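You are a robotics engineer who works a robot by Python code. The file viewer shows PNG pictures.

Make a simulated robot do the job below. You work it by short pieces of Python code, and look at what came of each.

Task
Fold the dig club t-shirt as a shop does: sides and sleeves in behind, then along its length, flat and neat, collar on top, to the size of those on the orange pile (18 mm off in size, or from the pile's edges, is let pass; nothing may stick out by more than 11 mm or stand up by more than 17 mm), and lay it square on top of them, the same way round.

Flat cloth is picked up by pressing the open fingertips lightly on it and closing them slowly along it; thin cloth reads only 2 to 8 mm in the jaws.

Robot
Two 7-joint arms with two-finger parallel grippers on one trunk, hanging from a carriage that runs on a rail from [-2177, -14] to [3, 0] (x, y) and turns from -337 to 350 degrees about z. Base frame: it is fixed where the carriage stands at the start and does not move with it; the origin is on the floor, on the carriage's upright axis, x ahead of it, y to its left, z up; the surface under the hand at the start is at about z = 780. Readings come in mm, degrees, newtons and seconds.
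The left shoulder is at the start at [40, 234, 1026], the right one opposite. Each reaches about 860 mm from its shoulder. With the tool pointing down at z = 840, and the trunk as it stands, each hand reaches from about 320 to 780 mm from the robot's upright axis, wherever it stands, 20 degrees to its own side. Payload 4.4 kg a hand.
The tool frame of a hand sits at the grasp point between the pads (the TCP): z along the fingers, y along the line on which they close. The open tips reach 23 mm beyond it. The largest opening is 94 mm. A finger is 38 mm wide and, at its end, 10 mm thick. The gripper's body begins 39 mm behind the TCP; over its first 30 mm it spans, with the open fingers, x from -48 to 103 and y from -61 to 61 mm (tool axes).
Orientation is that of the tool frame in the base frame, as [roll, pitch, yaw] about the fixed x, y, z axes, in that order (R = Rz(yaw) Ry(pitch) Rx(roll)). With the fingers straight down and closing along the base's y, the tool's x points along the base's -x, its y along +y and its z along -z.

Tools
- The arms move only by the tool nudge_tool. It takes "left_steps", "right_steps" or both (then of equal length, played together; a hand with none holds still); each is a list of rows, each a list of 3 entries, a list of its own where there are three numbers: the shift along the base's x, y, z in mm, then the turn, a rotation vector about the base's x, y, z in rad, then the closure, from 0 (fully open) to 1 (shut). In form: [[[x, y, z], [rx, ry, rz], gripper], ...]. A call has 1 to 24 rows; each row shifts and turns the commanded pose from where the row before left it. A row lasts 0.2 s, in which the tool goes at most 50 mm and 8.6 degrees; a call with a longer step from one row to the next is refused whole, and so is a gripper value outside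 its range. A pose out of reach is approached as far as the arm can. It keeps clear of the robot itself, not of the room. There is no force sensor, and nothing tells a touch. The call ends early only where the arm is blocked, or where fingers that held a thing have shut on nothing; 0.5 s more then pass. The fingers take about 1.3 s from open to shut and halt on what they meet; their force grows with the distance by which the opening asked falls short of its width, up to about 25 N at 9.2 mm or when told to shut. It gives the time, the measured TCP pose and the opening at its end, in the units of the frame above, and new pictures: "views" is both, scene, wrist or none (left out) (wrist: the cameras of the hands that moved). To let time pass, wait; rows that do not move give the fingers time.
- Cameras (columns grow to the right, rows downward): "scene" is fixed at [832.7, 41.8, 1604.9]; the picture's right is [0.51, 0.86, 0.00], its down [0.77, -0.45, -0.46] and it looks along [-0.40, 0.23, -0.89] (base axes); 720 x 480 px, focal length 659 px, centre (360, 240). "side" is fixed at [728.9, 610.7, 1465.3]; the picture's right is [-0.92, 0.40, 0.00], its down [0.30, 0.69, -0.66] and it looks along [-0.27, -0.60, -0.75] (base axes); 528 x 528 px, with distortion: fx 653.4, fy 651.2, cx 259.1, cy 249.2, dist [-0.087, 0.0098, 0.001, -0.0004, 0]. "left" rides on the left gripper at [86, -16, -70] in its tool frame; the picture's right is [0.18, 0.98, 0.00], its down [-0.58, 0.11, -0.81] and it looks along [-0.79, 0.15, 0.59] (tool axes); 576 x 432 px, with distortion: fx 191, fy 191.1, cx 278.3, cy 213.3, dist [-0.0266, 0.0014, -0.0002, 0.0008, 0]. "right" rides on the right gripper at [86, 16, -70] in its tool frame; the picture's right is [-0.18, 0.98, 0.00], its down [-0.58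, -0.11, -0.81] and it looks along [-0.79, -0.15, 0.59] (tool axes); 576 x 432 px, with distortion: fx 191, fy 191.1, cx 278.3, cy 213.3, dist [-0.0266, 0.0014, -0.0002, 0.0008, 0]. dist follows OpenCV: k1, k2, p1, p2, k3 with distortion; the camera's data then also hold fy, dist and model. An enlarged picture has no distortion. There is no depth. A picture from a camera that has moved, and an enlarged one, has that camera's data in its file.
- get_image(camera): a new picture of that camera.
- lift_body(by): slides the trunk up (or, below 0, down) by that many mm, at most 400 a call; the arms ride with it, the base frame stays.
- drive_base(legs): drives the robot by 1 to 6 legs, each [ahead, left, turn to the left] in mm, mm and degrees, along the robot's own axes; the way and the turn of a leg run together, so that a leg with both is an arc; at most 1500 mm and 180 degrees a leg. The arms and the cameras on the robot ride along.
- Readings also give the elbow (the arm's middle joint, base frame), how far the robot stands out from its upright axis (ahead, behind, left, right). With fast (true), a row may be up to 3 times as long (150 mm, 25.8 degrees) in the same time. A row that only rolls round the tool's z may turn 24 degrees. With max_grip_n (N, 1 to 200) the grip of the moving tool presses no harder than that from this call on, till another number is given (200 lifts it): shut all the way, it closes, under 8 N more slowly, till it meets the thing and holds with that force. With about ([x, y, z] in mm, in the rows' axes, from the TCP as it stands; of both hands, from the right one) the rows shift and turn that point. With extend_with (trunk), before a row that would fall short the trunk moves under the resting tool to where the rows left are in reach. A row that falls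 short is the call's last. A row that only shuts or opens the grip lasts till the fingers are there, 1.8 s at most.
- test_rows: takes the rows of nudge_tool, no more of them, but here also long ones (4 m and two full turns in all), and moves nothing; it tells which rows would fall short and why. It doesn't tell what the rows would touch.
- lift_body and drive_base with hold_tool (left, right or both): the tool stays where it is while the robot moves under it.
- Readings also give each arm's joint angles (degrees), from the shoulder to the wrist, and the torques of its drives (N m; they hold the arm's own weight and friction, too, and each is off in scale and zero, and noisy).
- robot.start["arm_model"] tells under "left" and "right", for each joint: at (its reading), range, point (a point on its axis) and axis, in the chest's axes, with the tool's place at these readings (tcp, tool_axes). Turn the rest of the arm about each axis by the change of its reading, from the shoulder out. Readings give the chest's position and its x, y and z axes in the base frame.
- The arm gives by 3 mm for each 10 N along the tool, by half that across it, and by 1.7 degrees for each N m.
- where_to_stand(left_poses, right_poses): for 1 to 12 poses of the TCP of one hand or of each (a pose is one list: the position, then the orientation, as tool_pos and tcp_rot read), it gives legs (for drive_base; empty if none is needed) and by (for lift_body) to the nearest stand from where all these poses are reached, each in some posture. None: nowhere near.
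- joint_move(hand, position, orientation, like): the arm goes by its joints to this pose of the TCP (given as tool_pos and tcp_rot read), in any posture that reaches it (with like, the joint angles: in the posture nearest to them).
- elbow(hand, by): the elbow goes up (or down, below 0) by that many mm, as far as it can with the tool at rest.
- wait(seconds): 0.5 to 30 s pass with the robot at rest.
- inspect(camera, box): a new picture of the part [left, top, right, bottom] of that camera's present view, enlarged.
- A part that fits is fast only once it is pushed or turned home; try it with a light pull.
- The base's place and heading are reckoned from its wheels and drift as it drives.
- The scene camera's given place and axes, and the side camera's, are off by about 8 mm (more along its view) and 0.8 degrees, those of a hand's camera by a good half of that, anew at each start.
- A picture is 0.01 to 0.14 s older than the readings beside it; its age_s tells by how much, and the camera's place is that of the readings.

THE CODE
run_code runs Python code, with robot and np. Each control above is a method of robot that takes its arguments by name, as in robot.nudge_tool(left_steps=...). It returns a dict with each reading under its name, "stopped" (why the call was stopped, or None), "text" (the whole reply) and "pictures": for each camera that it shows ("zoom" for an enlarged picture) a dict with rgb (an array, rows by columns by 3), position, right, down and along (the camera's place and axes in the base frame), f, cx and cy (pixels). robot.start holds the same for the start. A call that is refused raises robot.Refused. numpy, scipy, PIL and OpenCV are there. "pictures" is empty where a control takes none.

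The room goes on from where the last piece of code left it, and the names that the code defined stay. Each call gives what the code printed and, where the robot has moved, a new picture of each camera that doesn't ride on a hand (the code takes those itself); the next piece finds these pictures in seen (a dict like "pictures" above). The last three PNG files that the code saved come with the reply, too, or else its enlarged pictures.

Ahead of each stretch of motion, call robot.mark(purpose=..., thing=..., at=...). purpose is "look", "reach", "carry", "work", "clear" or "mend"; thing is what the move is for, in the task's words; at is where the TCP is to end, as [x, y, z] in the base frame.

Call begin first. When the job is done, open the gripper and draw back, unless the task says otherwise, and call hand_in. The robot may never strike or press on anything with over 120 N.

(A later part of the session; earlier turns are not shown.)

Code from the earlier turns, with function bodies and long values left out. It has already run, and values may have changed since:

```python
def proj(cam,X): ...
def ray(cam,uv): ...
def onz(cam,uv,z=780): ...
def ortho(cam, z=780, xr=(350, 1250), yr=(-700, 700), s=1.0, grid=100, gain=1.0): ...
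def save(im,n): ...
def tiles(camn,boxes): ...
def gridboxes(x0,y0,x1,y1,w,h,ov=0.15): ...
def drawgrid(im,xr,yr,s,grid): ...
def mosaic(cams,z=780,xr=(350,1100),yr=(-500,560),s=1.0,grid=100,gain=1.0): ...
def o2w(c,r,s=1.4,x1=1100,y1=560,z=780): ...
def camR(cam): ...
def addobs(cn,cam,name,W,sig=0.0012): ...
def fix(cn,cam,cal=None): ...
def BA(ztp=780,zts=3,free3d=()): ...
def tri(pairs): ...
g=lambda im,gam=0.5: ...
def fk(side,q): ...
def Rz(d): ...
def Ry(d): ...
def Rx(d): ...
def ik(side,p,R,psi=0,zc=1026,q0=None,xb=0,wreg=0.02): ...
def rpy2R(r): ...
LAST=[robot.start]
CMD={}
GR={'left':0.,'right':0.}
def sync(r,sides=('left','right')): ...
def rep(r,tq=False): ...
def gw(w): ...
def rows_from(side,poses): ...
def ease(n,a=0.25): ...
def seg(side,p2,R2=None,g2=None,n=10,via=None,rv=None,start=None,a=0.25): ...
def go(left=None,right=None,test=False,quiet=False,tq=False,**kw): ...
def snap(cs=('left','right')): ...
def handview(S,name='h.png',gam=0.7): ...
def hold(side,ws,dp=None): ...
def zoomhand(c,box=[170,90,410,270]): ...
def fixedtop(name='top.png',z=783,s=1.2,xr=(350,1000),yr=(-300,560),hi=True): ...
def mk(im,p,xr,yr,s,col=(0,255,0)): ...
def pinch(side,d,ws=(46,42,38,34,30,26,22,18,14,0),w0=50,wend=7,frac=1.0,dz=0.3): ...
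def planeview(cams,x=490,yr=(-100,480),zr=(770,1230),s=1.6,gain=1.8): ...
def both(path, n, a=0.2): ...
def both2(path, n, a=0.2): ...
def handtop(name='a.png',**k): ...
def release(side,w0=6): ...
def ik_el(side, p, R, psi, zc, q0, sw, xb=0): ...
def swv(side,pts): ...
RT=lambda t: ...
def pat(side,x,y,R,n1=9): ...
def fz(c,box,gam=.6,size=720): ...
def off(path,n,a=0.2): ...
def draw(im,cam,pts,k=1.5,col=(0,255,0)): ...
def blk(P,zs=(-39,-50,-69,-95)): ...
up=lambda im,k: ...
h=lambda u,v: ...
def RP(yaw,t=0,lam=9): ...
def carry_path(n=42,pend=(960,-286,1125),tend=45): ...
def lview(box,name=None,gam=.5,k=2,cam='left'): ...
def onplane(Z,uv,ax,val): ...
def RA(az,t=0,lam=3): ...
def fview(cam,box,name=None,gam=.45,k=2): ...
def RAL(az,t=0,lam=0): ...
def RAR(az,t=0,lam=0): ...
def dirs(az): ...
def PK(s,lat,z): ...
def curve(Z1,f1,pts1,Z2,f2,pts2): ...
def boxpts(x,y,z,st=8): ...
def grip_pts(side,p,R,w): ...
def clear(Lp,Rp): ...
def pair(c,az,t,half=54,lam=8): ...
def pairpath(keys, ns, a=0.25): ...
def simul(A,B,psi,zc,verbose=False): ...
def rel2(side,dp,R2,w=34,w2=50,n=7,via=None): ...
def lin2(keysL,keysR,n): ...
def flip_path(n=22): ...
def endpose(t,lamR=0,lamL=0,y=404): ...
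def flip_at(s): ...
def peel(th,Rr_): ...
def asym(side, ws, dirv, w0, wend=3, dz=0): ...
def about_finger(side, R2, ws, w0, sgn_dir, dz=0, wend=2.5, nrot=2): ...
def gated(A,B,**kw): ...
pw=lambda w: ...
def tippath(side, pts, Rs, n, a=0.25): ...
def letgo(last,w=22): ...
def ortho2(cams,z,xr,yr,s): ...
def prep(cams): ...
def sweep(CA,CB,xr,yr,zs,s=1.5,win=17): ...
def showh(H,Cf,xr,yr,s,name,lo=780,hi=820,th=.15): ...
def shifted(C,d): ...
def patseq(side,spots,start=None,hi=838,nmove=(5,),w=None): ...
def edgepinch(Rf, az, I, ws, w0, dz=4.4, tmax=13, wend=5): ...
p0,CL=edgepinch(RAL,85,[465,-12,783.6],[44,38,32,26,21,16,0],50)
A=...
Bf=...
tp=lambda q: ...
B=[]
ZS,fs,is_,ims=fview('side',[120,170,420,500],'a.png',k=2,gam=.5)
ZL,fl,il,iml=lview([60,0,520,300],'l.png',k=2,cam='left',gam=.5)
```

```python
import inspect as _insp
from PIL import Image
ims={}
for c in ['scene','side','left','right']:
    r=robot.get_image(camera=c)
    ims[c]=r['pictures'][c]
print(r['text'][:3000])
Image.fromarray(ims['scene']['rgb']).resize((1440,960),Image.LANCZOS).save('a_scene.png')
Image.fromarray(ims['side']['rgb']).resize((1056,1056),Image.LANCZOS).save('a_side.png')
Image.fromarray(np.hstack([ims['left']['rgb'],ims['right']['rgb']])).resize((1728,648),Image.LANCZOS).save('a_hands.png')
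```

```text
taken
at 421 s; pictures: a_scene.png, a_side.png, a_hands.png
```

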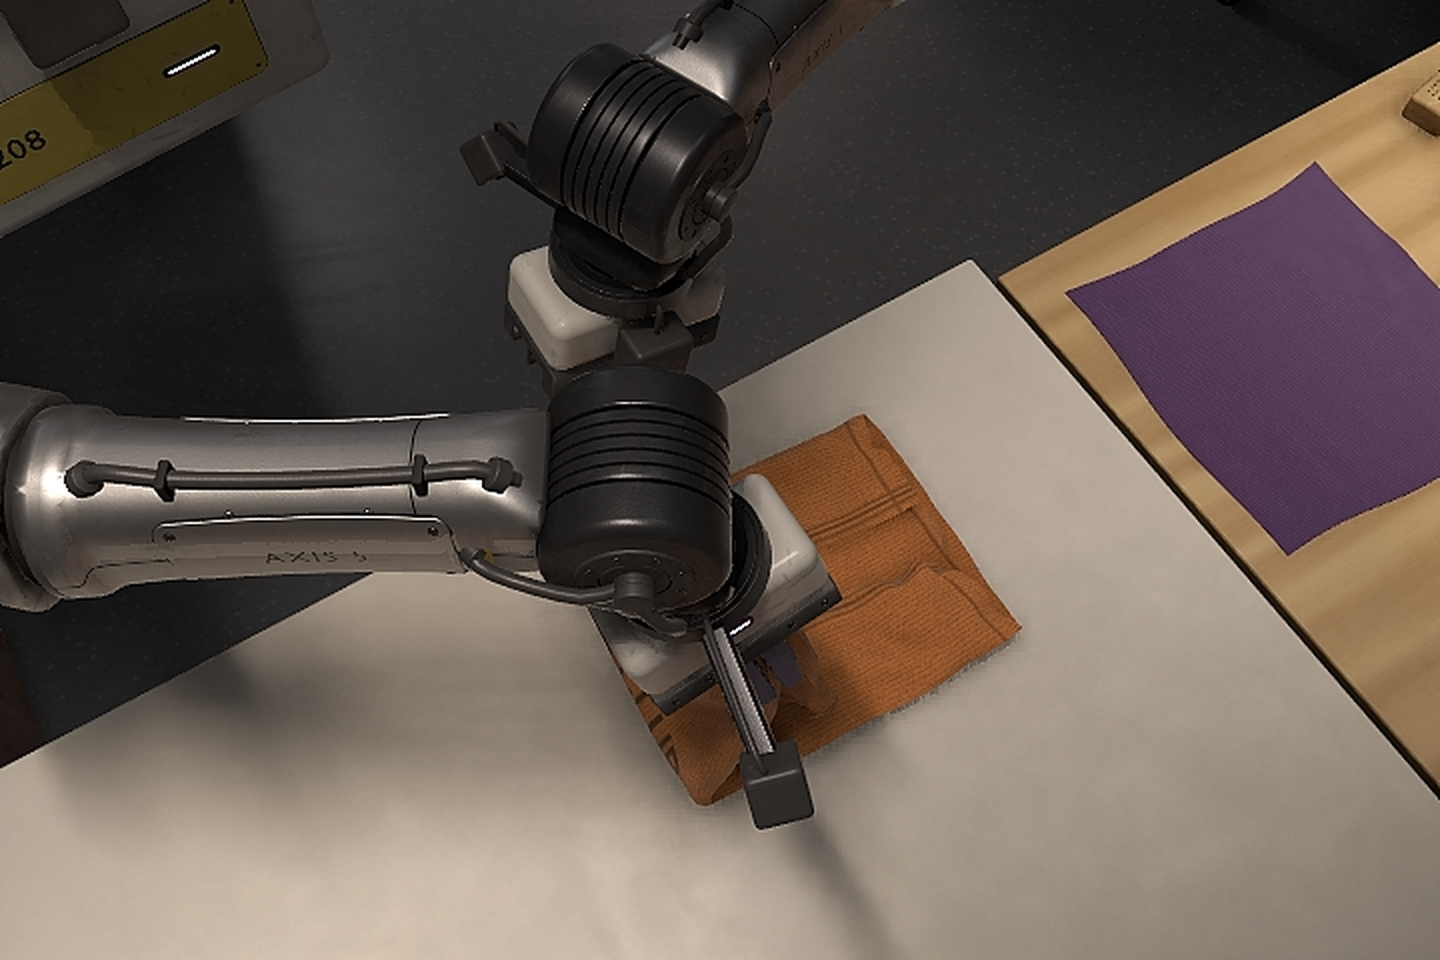

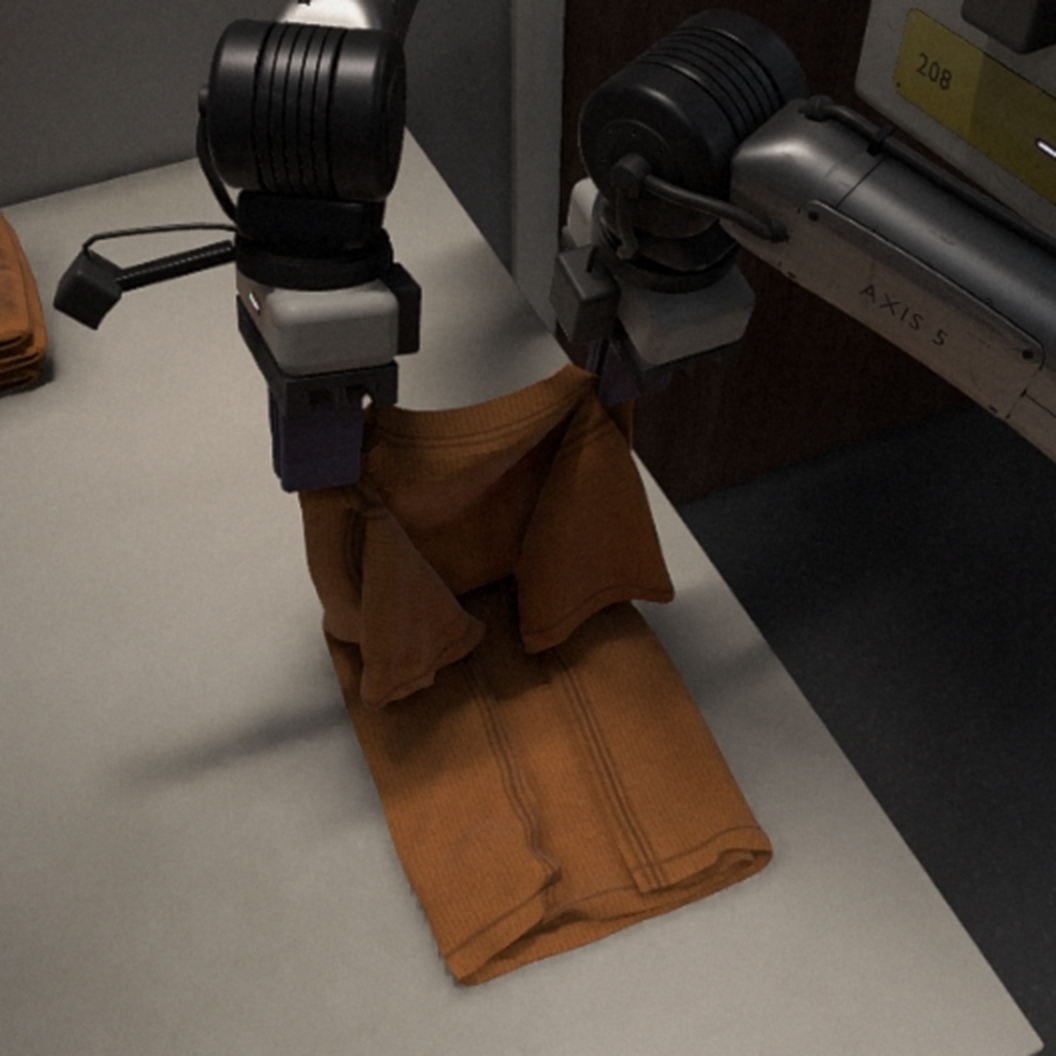

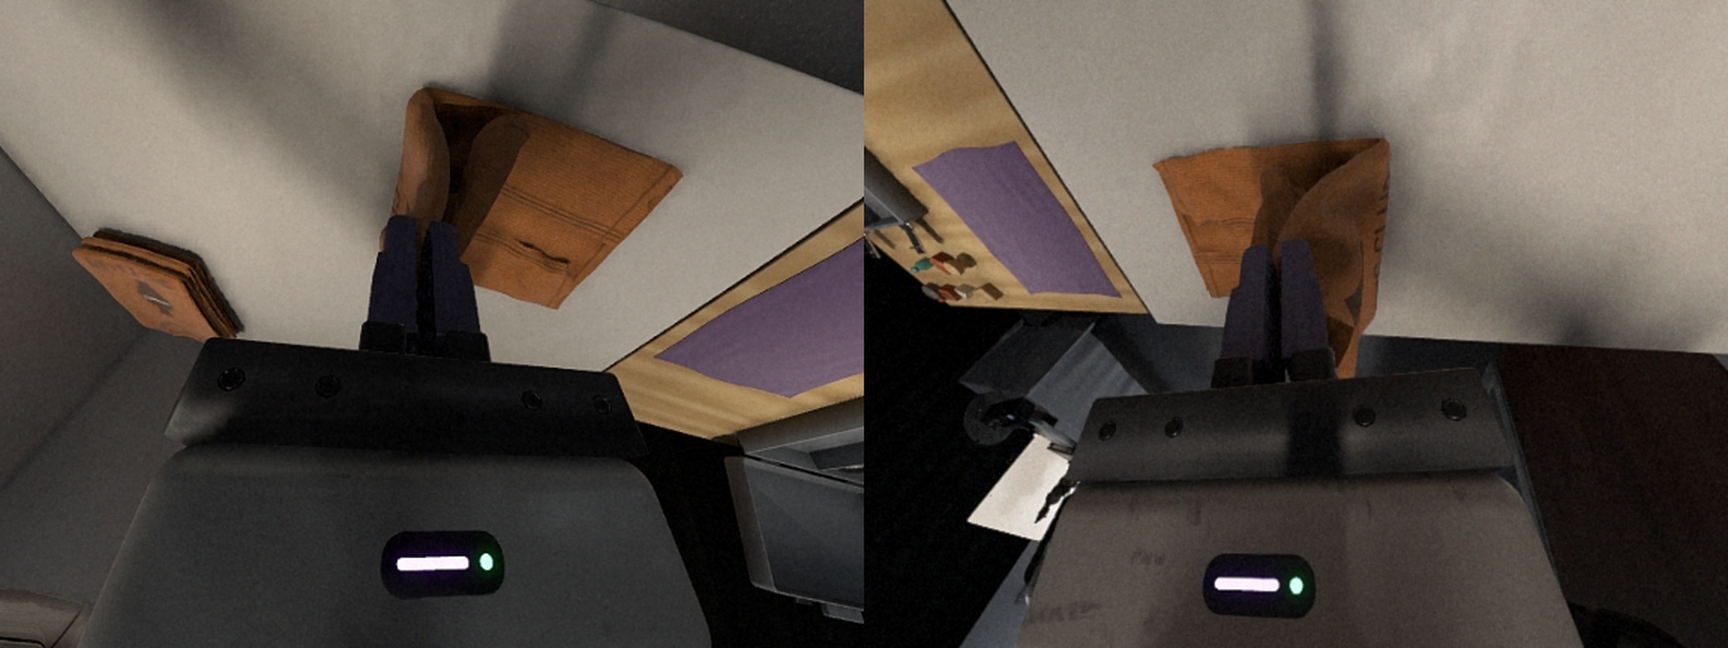

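```python
Zs=fview('side',[130,160,370,400],'z_side.png',0.6,1)
Zl=lview([230,40,400,200],'z_left.png',0.6,1,'left')
Zr=lview([220,70,380,260],'z_right.png',0.6,1,'right')
```

```text
at 421 s; pictures: z_side.png, z_left.png, z_right.png
```

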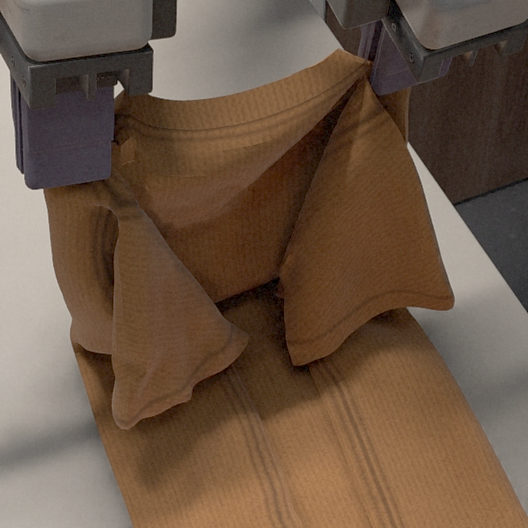

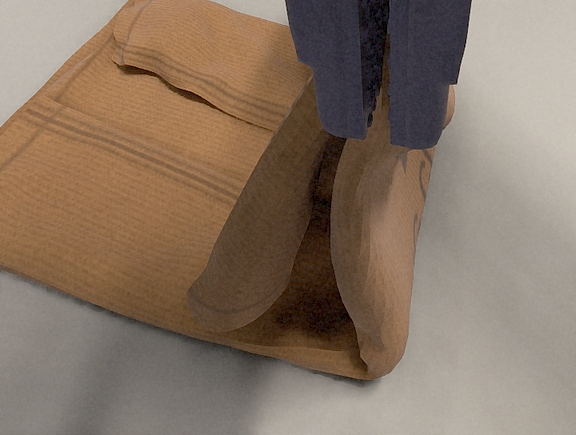

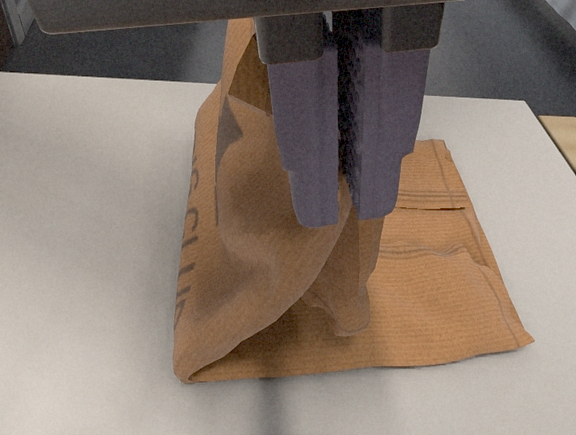

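```python
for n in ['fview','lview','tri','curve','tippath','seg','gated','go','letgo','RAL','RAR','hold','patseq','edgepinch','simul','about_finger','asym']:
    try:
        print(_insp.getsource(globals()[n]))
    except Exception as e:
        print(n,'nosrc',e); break
print([type(a) for a in Zs],[type(a) for a in Zl])
print(Zs[1]((100,100)) if callable(Zs[1]) else Zs[1])
```

```text
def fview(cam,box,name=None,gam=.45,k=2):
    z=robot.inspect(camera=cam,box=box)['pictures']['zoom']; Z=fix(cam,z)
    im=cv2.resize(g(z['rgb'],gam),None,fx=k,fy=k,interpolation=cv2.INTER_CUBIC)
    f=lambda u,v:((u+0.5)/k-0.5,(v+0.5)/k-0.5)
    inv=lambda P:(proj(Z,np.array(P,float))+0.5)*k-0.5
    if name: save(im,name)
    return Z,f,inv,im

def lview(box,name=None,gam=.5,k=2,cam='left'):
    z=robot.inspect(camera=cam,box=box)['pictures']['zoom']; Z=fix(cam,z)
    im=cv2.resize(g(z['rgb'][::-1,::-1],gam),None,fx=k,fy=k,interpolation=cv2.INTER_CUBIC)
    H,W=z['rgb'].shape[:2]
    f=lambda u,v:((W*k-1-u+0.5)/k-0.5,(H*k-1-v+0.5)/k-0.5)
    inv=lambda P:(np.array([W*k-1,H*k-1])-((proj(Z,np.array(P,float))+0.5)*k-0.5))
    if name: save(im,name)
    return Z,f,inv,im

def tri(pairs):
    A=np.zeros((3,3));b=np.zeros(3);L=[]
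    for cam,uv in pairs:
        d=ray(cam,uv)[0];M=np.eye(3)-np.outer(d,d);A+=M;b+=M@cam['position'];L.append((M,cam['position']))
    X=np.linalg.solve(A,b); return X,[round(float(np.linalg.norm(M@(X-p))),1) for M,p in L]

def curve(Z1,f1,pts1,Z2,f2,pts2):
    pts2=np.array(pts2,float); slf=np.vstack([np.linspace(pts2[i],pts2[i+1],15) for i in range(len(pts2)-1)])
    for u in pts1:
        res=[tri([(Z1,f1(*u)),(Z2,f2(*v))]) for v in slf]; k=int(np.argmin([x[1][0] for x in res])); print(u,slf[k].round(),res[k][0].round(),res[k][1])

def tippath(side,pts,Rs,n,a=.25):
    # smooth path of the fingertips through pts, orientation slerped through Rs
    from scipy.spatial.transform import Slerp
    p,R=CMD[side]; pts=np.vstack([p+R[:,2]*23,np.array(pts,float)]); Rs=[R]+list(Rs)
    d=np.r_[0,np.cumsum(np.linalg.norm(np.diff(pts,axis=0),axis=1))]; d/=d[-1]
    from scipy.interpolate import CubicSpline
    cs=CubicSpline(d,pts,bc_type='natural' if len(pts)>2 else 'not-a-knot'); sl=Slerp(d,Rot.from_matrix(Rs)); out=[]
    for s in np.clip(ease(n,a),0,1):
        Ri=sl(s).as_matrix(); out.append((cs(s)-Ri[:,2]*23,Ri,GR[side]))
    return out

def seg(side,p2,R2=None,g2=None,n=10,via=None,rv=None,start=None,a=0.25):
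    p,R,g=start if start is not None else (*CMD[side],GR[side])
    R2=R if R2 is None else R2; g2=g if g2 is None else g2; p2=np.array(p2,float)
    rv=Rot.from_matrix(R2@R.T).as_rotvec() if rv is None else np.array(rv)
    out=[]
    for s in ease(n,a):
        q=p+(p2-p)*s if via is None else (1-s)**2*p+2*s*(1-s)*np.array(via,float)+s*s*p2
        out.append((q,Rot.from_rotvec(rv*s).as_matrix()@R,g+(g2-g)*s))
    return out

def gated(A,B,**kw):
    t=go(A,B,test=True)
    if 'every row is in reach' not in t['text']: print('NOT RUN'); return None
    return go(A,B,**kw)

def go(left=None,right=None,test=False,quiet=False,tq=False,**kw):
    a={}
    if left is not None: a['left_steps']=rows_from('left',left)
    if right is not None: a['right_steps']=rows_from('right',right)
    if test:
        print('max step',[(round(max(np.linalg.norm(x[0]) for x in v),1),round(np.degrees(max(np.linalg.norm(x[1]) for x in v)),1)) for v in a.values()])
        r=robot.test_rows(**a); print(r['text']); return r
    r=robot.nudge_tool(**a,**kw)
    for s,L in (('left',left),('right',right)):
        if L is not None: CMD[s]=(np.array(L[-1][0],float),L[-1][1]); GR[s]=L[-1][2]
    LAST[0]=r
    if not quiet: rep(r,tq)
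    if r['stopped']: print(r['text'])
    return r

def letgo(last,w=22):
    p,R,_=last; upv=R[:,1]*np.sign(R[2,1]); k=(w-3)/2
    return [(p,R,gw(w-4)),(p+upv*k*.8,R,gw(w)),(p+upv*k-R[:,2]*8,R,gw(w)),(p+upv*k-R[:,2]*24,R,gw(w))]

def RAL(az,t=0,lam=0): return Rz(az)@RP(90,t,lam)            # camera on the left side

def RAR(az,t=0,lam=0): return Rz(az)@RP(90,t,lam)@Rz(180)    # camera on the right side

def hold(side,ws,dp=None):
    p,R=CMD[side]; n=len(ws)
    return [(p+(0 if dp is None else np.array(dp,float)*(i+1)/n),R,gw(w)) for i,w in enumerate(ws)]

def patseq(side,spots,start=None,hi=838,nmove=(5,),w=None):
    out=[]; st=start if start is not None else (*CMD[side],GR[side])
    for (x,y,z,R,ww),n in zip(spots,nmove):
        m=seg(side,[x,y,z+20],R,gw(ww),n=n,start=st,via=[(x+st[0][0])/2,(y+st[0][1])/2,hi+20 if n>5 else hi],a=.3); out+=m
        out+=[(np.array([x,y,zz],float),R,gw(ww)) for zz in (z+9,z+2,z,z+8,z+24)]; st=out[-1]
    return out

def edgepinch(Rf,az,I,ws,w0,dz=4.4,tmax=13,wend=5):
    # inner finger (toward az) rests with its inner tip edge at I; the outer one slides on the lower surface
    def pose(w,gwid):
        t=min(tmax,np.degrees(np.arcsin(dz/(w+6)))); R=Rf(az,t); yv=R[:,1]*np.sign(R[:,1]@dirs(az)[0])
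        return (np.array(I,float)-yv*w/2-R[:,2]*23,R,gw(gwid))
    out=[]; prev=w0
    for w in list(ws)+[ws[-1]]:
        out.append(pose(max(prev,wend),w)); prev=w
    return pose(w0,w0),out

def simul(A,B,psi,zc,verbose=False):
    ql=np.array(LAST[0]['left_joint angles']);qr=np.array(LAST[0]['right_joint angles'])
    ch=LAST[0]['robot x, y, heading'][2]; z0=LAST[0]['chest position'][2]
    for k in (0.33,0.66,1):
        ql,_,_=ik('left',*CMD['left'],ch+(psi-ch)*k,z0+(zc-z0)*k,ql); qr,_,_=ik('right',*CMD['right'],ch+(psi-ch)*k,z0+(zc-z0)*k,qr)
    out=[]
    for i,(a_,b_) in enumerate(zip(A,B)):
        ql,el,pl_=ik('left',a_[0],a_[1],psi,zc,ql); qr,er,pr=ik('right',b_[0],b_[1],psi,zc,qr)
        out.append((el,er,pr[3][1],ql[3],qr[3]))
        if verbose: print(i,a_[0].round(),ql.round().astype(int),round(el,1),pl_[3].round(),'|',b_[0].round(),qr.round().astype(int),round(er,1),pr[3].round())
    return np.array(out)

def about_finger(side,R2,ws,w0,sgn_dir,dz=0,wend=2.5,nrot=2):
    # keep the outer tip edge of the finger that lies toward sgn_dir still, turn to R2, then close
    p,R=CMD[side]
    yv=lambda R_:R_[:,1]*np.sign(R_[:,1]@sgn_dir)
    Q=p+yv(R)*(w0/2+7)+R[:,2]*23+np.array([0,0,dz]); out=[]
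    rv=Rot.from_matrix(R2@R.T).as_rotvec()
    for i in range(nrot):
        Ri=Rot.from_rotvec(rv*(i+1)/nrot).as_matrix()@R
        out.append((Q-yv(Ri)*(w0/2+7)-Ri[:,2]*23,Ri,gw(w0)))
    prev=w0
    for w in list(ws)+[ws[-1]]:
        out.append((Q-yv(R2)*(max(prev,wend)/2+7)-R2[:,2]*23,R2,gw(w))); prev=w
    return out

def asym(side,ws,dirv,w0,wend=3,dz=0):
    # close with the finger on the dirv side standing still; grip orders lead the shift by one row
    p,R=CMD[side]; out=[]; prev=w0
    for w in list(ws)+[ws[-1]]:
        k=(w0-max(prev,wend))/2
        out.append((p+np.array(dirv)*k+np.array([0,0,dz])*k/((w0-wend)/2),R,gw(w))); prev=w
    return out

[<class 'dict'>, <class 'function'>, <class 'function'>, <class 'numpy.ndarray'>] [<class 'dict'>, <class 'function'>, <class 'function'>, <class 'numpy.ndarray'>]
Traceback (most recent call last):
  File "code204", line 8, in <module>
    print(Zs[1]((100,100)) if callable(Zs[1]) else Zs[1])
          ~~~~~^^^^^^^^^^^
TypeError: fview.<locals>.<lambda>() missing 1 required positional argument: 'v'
at 421 s; pictures: none, as the robot has not moved
```

```python
S,fS,iS,_=Zs; L_,fL,iL,_=Zl; R_,fR,iR,_=Zr
print('near sleeve outer corner')
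curve(S,fS,[(454,308),(430,305),(405,302),(370,315),(330,350),(297,365)],L_,fL,[(190,295),(190,310),(200,325),(220,332),(245,325),(265,310),(285,285),(300,250)])
print('far sleeve')
curve(S,fS,[(120,428),(190,400),(248,338),(115,400)],R_,fR,[(300,295),(315,305),(335,325),(340,335),(355,335),(368,325),(370,300),(375,260)])
print(rep(LAST[0]))
for P in [(468,166,980),(641,165,980),(461,365,780),(654,365,780),(461,122,790),(654,122,790)]:
    print(P,iS(P).round(),iL(P).round(),iR(P).round())
```

```text
near sleeve outer corner
(454, 308) [190. 301.] [452. 217. 838.] [0.0, 0.0]
(430, 305) [240. 326.] [454. 197. 817.] [0.1, 0.1]
(405, 302) [269. 305.] [465. 188. 815.] [0.1, 0.1]
(370, 315) [292. 268.] [485. 184. 807.] [0.1, 0.1]
(330, 350) [300. 250.] [506. 182. 780.] [2.6, 2.6]
(297, 365) [300. 250.] [519. 178. 762.] [9.3, 9.3]
far sleeve
(120, 428) [354. 335.] [645. 214. 834.] [0.1, 0.1]
(190, 400) [375. 260.] [611. 227. 857.] [1.4, 1.4]
(248, 338) [375. 260.] [595. 221. 871.] [22.5, 22.5]
(115, 400) [337. 329.] [643. 202. 842.] [0.0, 0.0]
t 416.6 stopped None base [2.3, -5.2, 6.6] chest [-0.1, -0.0, 1050.2] out [750.0, 90.0, 510.0, 290.0]
  left [ 467.1  171.1 1001.8] err [-0.9  0.3 -0.7] rerr [ 0.2 -0.  -0.2] w 3.8 q [99, 38, -83, 107, 106, -89, 64] elb [298.0, 478.0, 1102.0]
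  right [ 636.3  160.5 1002. ] err [-0.7  0.6 -0.1] rerr [ 0.2  0.  -0.1] w 4.0 q [106, -2, -101, 53, 108, -74, -119] elb [419.0, -142.0, 1145.0]
None
(468, 166, 980) [403.  68.] [398.  78.] [281. -78.]
(641, 165, 980) [ 66. 171.] [ 455. -175.] [334. 177.]
(461, 365, 780) [564. 592.] [-84. 236.] [439. 143.]
(654, 365, 780) [216. 743.] [142. -10.] [529. 349.]
(461, 122, 790) [359. 245.] [401. 375.] [191. 130.]
(654, 122, 790) [ 58. 349.] [441.  66.] [175. 401.]
at 421 s; pictures: none, as the robot has not moved
```

```python
for (dx,da,tl,tr,lam,laml) in [(15,25,-22,-5,8,0),(20,25,-22,-5,5,-5),(20,30,-22,0,0,-10),(25,30,-22,0,0,-10)]:
    A=tippath('left',[(468+dx,145,968)],[RAL(90-da,tl,laml)],8)
    B=tippath('right',[(641-dx,145,968)],[RAR(90+da,tr,lam)],8)
    print(dx,da,tl,tr,lam,laml,A[-1][0].round(),A[-1][1][:,2].round(2),B[-1][0].round(),B[-1][1][:,2].round(2))
    t=go(A,B,test=True)
```

```text
15 25 -22 -5 8 0 [487. 153. 989.] [-0.16 -0.34 -0.93] [622. 145. 991.] [ 0.16 -0.02 -0.99]
max step [(np.float64(4.5), np.float64(4.1)), (np.float64(3.6), np.float64(4.7))]
every row is in reach
20 25 -22 -5 5 -5 [493. 152. 989.] [-0.24 -0.3  -0.92] [618. 146. 991.] [ 0.12 -0.04 -0.99]
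max step [(np.float64(5.3), np.float64(4.3)), (np.float64(4.0), np.float64(4.8))]
every row is in reach
20 30 -22 0 0 -10 [496. 150. 989.] [-0.33 -0.23 -0.91] [621. 145. 991.] [-0.  0. -1.]
max step [(np.float64(5.7), np.float64(5.4)), (np.float64(3.7), np.float64(5.3))]
every row is in reach
25 30 -22 0 0 -10 [501. 150. 989.] [-0.33 -0.23 -0.91] [616. 145. 991.] [-0.  0. -1.]
max step [(np.float64(6.3), np.float64(5.4)), (np.float64(4.3), np.float64(5.3))]
every row is in reach
at 421 s; pictures: scene, side
```

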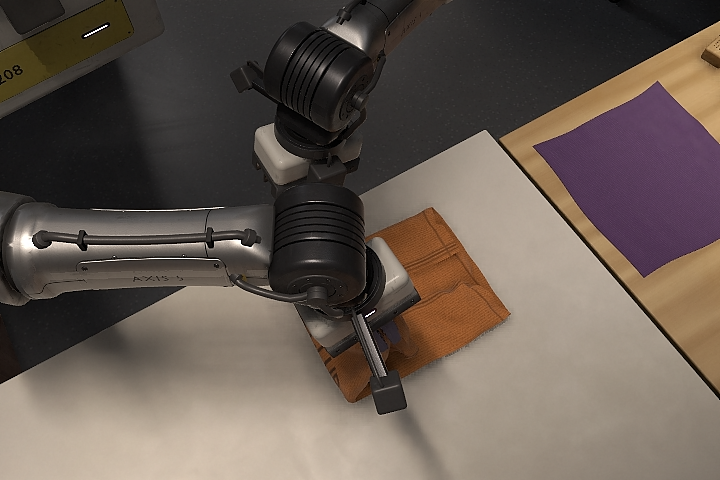

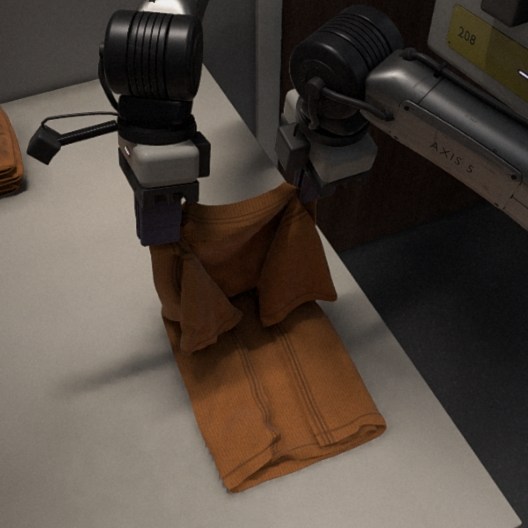

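```python
def wr(p): return p[0]-p[1][:,2]*200
print('now',clear((*CMD['left'],GR['left']),(*CMD['right'],GR['right'])),np.linalg.norm(wr(CMD['left'])-wr(CMD['right'])).round())
for (dx,da,tl,tr,lam,laml) in [(15,25,-18,-5,0,18),(15,25,-18,-10,-5,18),(20,25,-18,-10,-5,20),(20,30,-18,-10,-8,22),(10,25,-18,-10,-8,18)]:
    A=tippath('left',[(468+dx,145,968)],[RAL(90-da,tl,laml)],8)
    B=tippath('right',[(641-dx,145,968)],[RAR(90+da,tr,lam)],8)
    print(dx,da,tl,tr,lam,laml,A[-1][0].round(),A[-1][1][:,2].round(2),B[-1][0].round(),B[-1][1][:,2].round(2),clear(A[-1],B[-1]),np.linalg.norm(wr(A[-1])-wr(B[-1])).round())
    t=go(A,B,test=True)
    simul(A[-1:],B[-1:],6.6,1050,True)
```

```text
now (41.5, 974.1, 977.5) 166.0
15 25 -18 -5 0 18 [479. 154. 989.] [ 0.16 -0.4  -0.9 ] [625. 147. 991.] [ 0.04 -0.08 -1.  ] (52.6, 967.0, 958.7) 185.0
max step [(np.float64(3.7), np.float64(4.1)), (np.float64(3.2), np.float64(5.0))]
every row is in reach
0 [479. 154. 989.] [ 93  41 -79 111  98 -76  42] 0.0 [ 288.  493. 1071.] | [625. 147. 991.] [ 105  -11 -104   38  108  -94 -151] 0.0 [ 404.  -87. 1134.]
15 25 -18 -10 -5 18 [479. 154. 989.] [ 0.16 -0.4  -0.9 ] [626. 149. 991.] [-0.01 -0.19 -0.98] (53.6, 964.3, 958.7) 186.0
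max step [(np.float64(3.7), np.float64(4.1)), (np.float64(3.0), np.float64(5.6))]
every row is in reach
0 [479. 154. 989.] [ 93  41 -79 111  98 -76  42] 0.0 [ 288.  493. 1071.] | [626. 149. 991.] [ 102  -21 -106   19  105 -102 -160] 0.1 [ 380.  -31. 1113.]
20 25 -18 -10 -5 20 [484. 154. 989.] [ 0.19 -0.41 -0.89] [621. 149. 991.] [-0.01 -0.19 -0.98] (46.9, 964.3, 958.1) 183.0
max step [(np.float64(4.1), np.float64(4.3)), (np.float64(3.5), np.float64(5.6))]
every row is in reach
0 [484. 154. 989.] [ 93  41 -80 111  97 -74  42] 0.0 [ 286.  494. 1070.] | [621. 149. 991.] [ 103  -18 -106   25  106 -101 -157] 0.0 [ 387.  -45. 1120.]
20 30 -18 -10 -8 22 [484. 155. 988.] [ 0.18 -0.44 -0.88] [622. 150. 990.] [-0.03 -0.22 -0.98] (42.3, 963.3, 957.5) 189.0
max step [(np.float64(4.1), np.float64(4.9)), (np.float64(3.5), np.float64(6.4))]
every row is in reach
0 [484. 155. 988.] [ 92  42 -79 111  98 -73  37] 0.0 [ 284.  497. 1065.] | [622. 150. 990.] [ 100  -21  -94   18   92 -107 -165] 1.9 [ 379.  -28. 1106.]
10 25 -18 -10 -8 18 [474. 154. 989.] [ 0.16 -0.4  -0.9 ] [632. 150. 990.] [-0.05 -0.21 -0.98] (65.9, 963.3, 958.7) 204.0
max step [(np.float64(3.4), np.float64(4.1)), (np.float64(2.6), np.float64(5.8))]
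right hand would fall short: row 7 (row 7: joint 2 at its end (1 is at the shoulder); short by 2.0 mm and 5.0 degrees; no clear posture reaches the last pose from here; it does with the tool turned by [28.0, -11.0, 1.0] degrees about the base axes; with extend_with the robot looks for a place from which the rows are in reach)
0 [474. 154. 989.] [ 93  41 -79 112  98 -76  43] 0.0 [ 286.  494. 1071.] | [632. 150. 990.] [  99  -21  -91   17   90 -106 -161] 9.1 [ 380.  -28. 1104.]
at 421 s; pictures: scene, side
```

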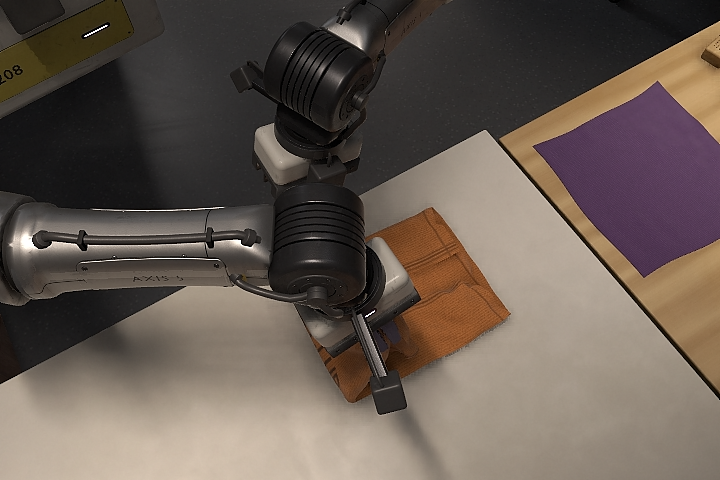

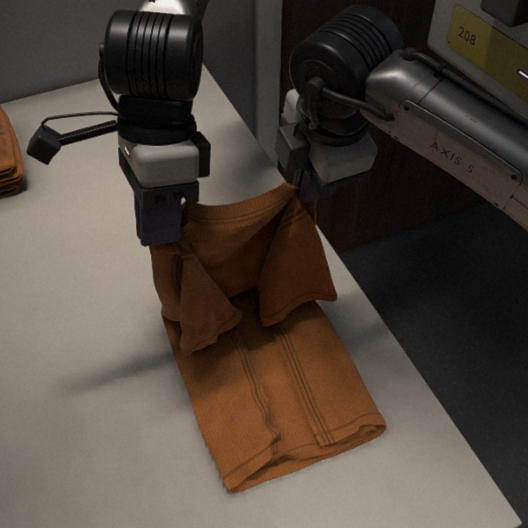

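```python
robot.mark(purpose='mend',thing='sleeves of the dig club t-shirt (swing them inside)',at=[623,142,991])
A=tippath('left',[(486,140,968)],[RAL(65,-18,18)],8)
B=tippath('right',[(623,140,968)],[RAR(115,-5,0)],8)
r=gated(A,B)
def three():
    global Zs,Zl,Zr,S,fS,iS,L_,fL,iL,R_,fR,iR
    Zs=fview('side',[130,170,390,430],'z_side.png',0.6,2)
    Zl=lview([190,30,420,220],'z_left.png',0.6,2,'left')
    Zr=lview([190,50,420,240],'z_right.png',0.6,2,'right')
    S,fS,iS,_=Zs; L_,fL,iL,_=Zl; R_,fR,iR,_=Zr
three()
```

```text
max step [(np.float64(4.5), np.float64(4.1)), (np.float64(4.0), np.float64(5.0))]
every row is in reach
t 422.6 stopped None base [2.3, -5.2, 6.6] chest [-0.1, 0.1, 1050.9] out [740.0, 90.0, 520.0, 300.0]
  left [481.6 150.  988.4] err [-0.8  0.9 -0.4] rerr [ 0.1 -0.2  0. ] w 3.8 q [92, 40, -79, 111, 98, -76, 43] elb [292.0, 489.0, 1069.0]
  right [621.  142.5 990.8] err [-1.2  0.7 -0.1] rerr [ 0.2  0.1 -0.1] w 4.0 q [105, -10, -104, 41, 108, -93, -150] elb [407.0, -97.0, 1138.0]
at 424 s; pictures: scene, side, z_side.png, z_left.png, z_right.png
```

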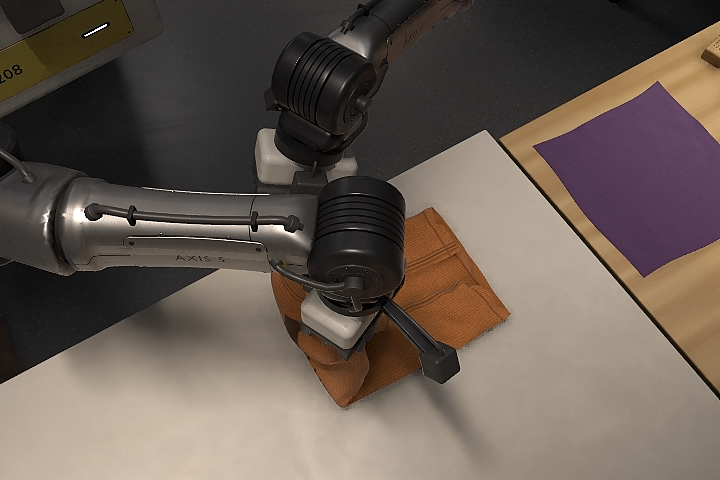

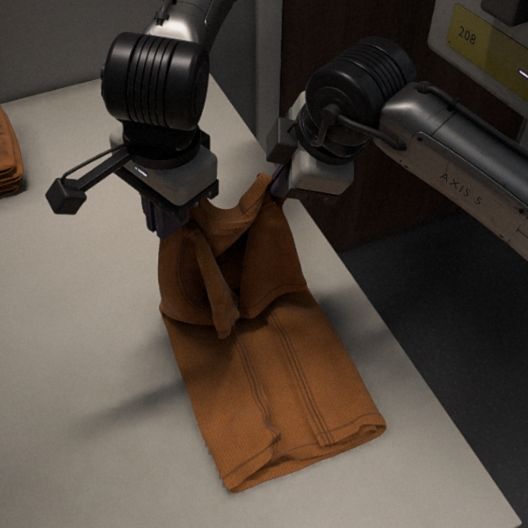

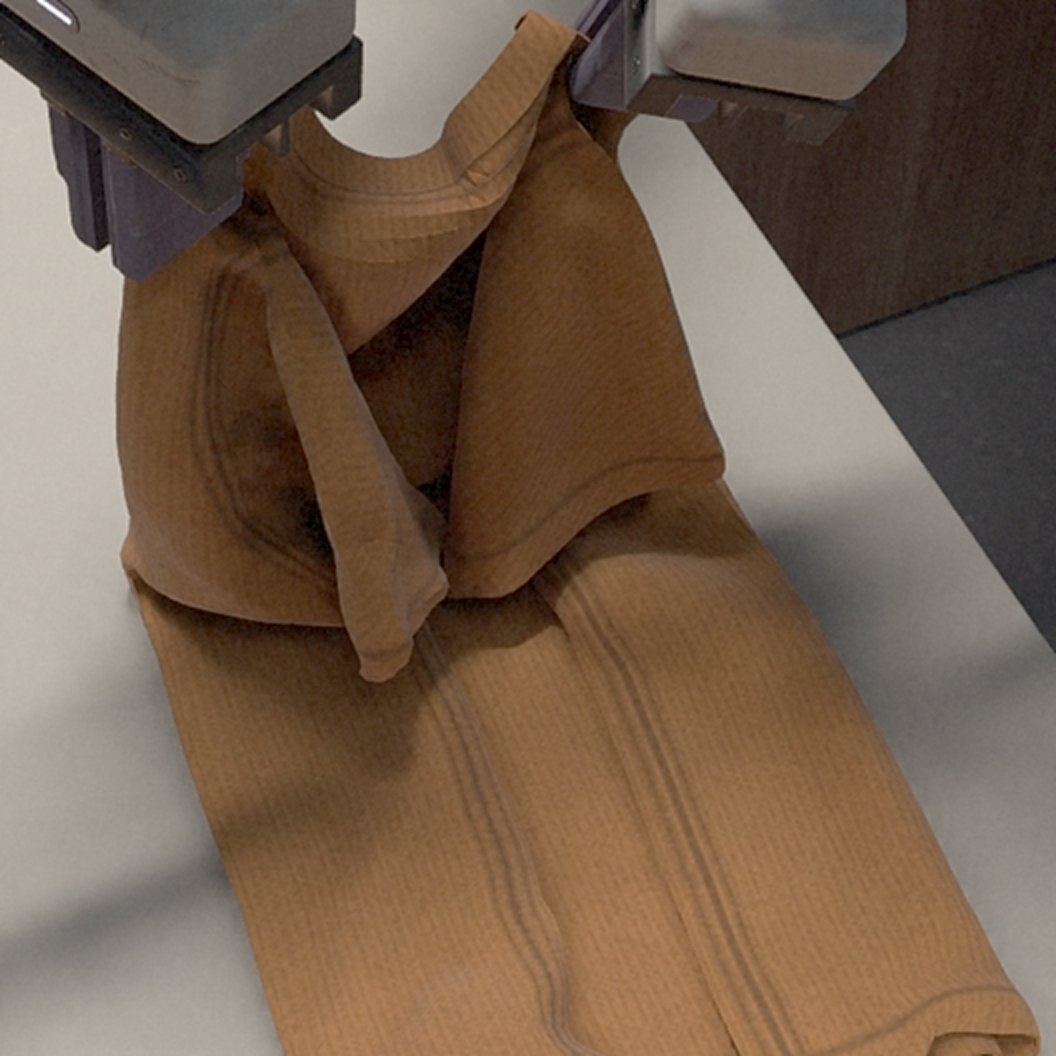

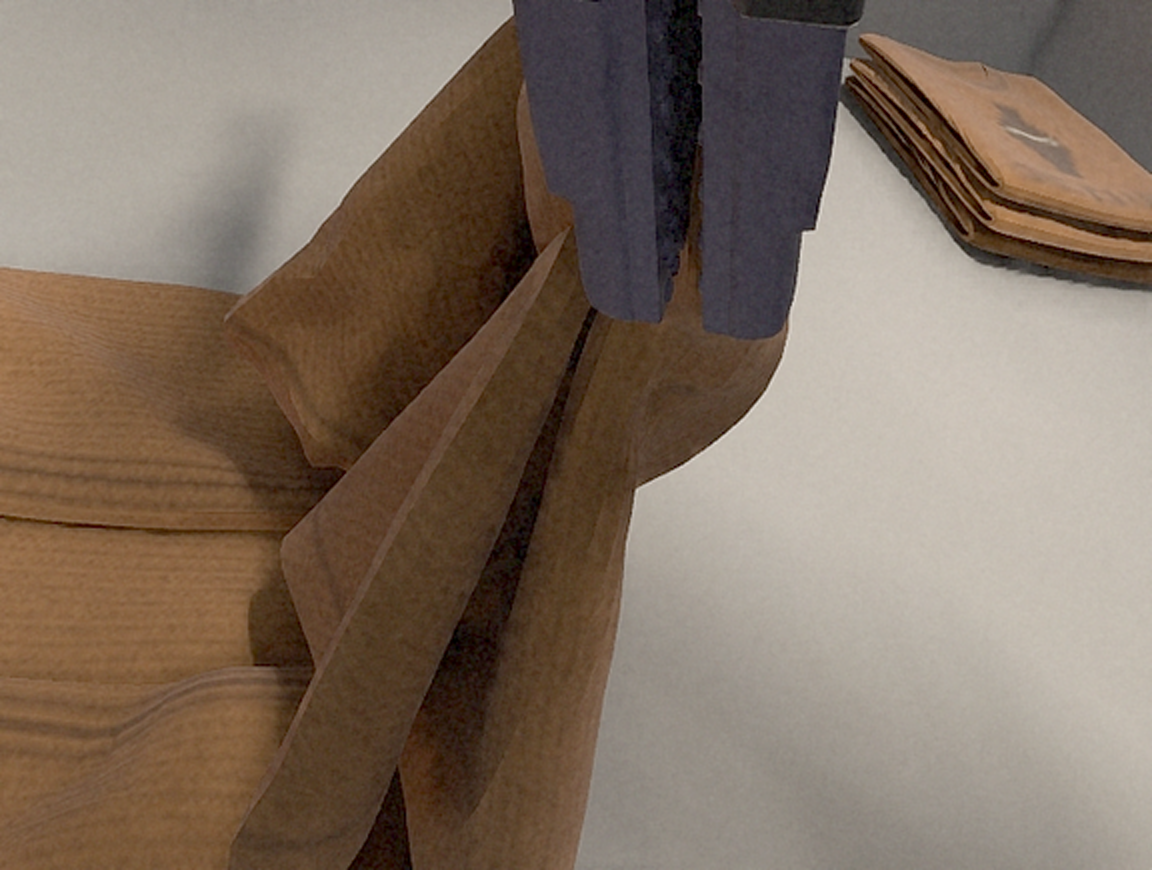

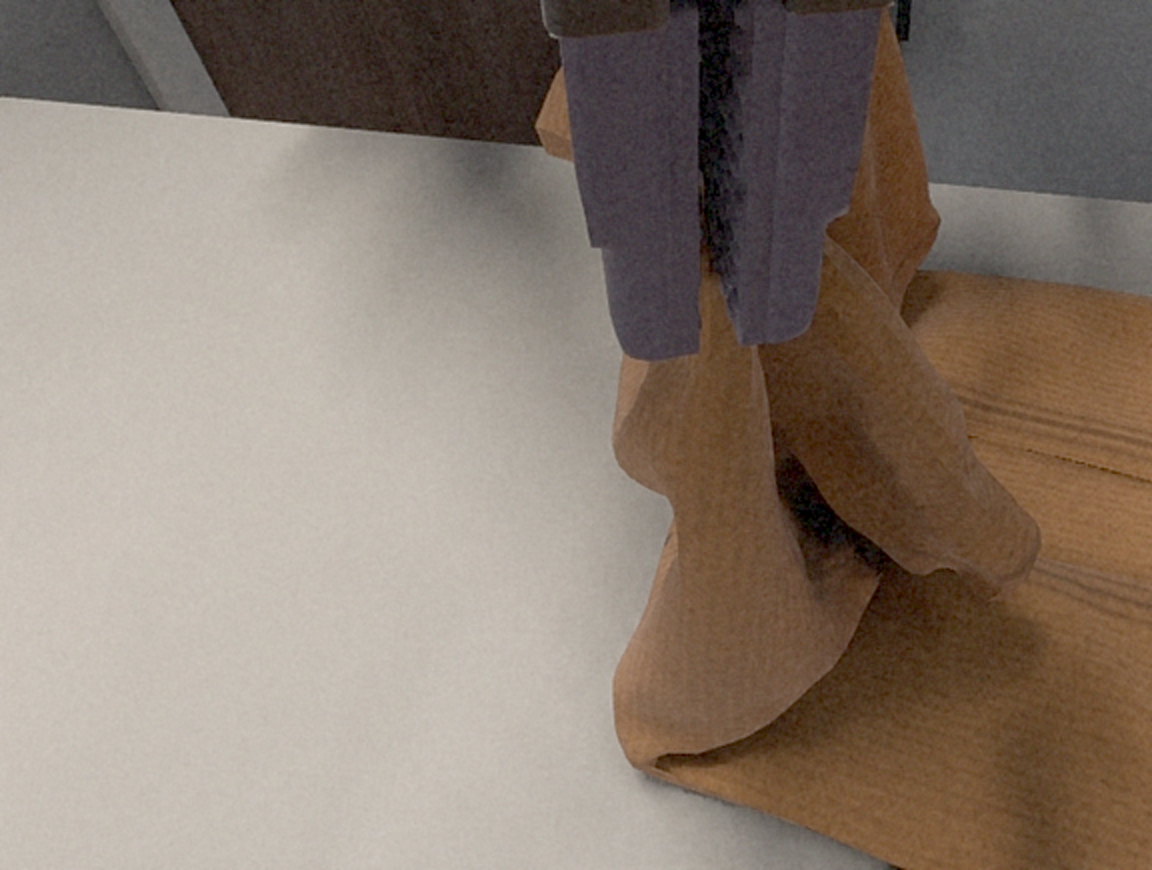

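```python
print('near outer',tri([(S,fS(722,470)),(R_,fR(938,222))]))
print('near lower',tri([(S,fS(515,595)),(L_,fL(283,543))]))
print('far A',tri([(S,fS(378,680)),(L_,fL(226,320))]),tri([(S,fS(378,680)),(R_,fR(1000,595))]))
print('far B',tri([(S,fS(447,590)),(L_,fL(315,465))]),tri([(S,fS(447,590)),(R_,fR(1040,540))]))
print('far fold',tri([(S,fS(135,590)),(R_,fR(640,768))]))
Zl2=lview([200,0,400,150],'z_left2.png',0.6,2,'left')
Zc=fview('scene',[250,170,520,420],'z_scene.png',0.6,2)
```

```text
near outer (array([472.61718594, 182.37389358, 835.0503395 ]), [0.0, 0.0])
near lower (array([542.6679343 , 183.5394091 , 811.51031531]), [0.9, 0.9])
far A (array([595.64208892, 210.13730725, 831.77907209]), [1.0, 1.0]) (array([594.17362467, 202.64632175, 821.28855013]), [0.4, 0.4])
far B (array([561.77956965, 178.7037857 , 817.04003283]), [0.5, 0.5]) (array([581.08639208, 206.04318506, 849.98264439]), [10.9, 10.9])
far fold (array([642.58876506, 112.79332041, 779.01155969]), [0.8, 0.8])
at 424 s; pictures: z_left2.png, z_scene.png
```

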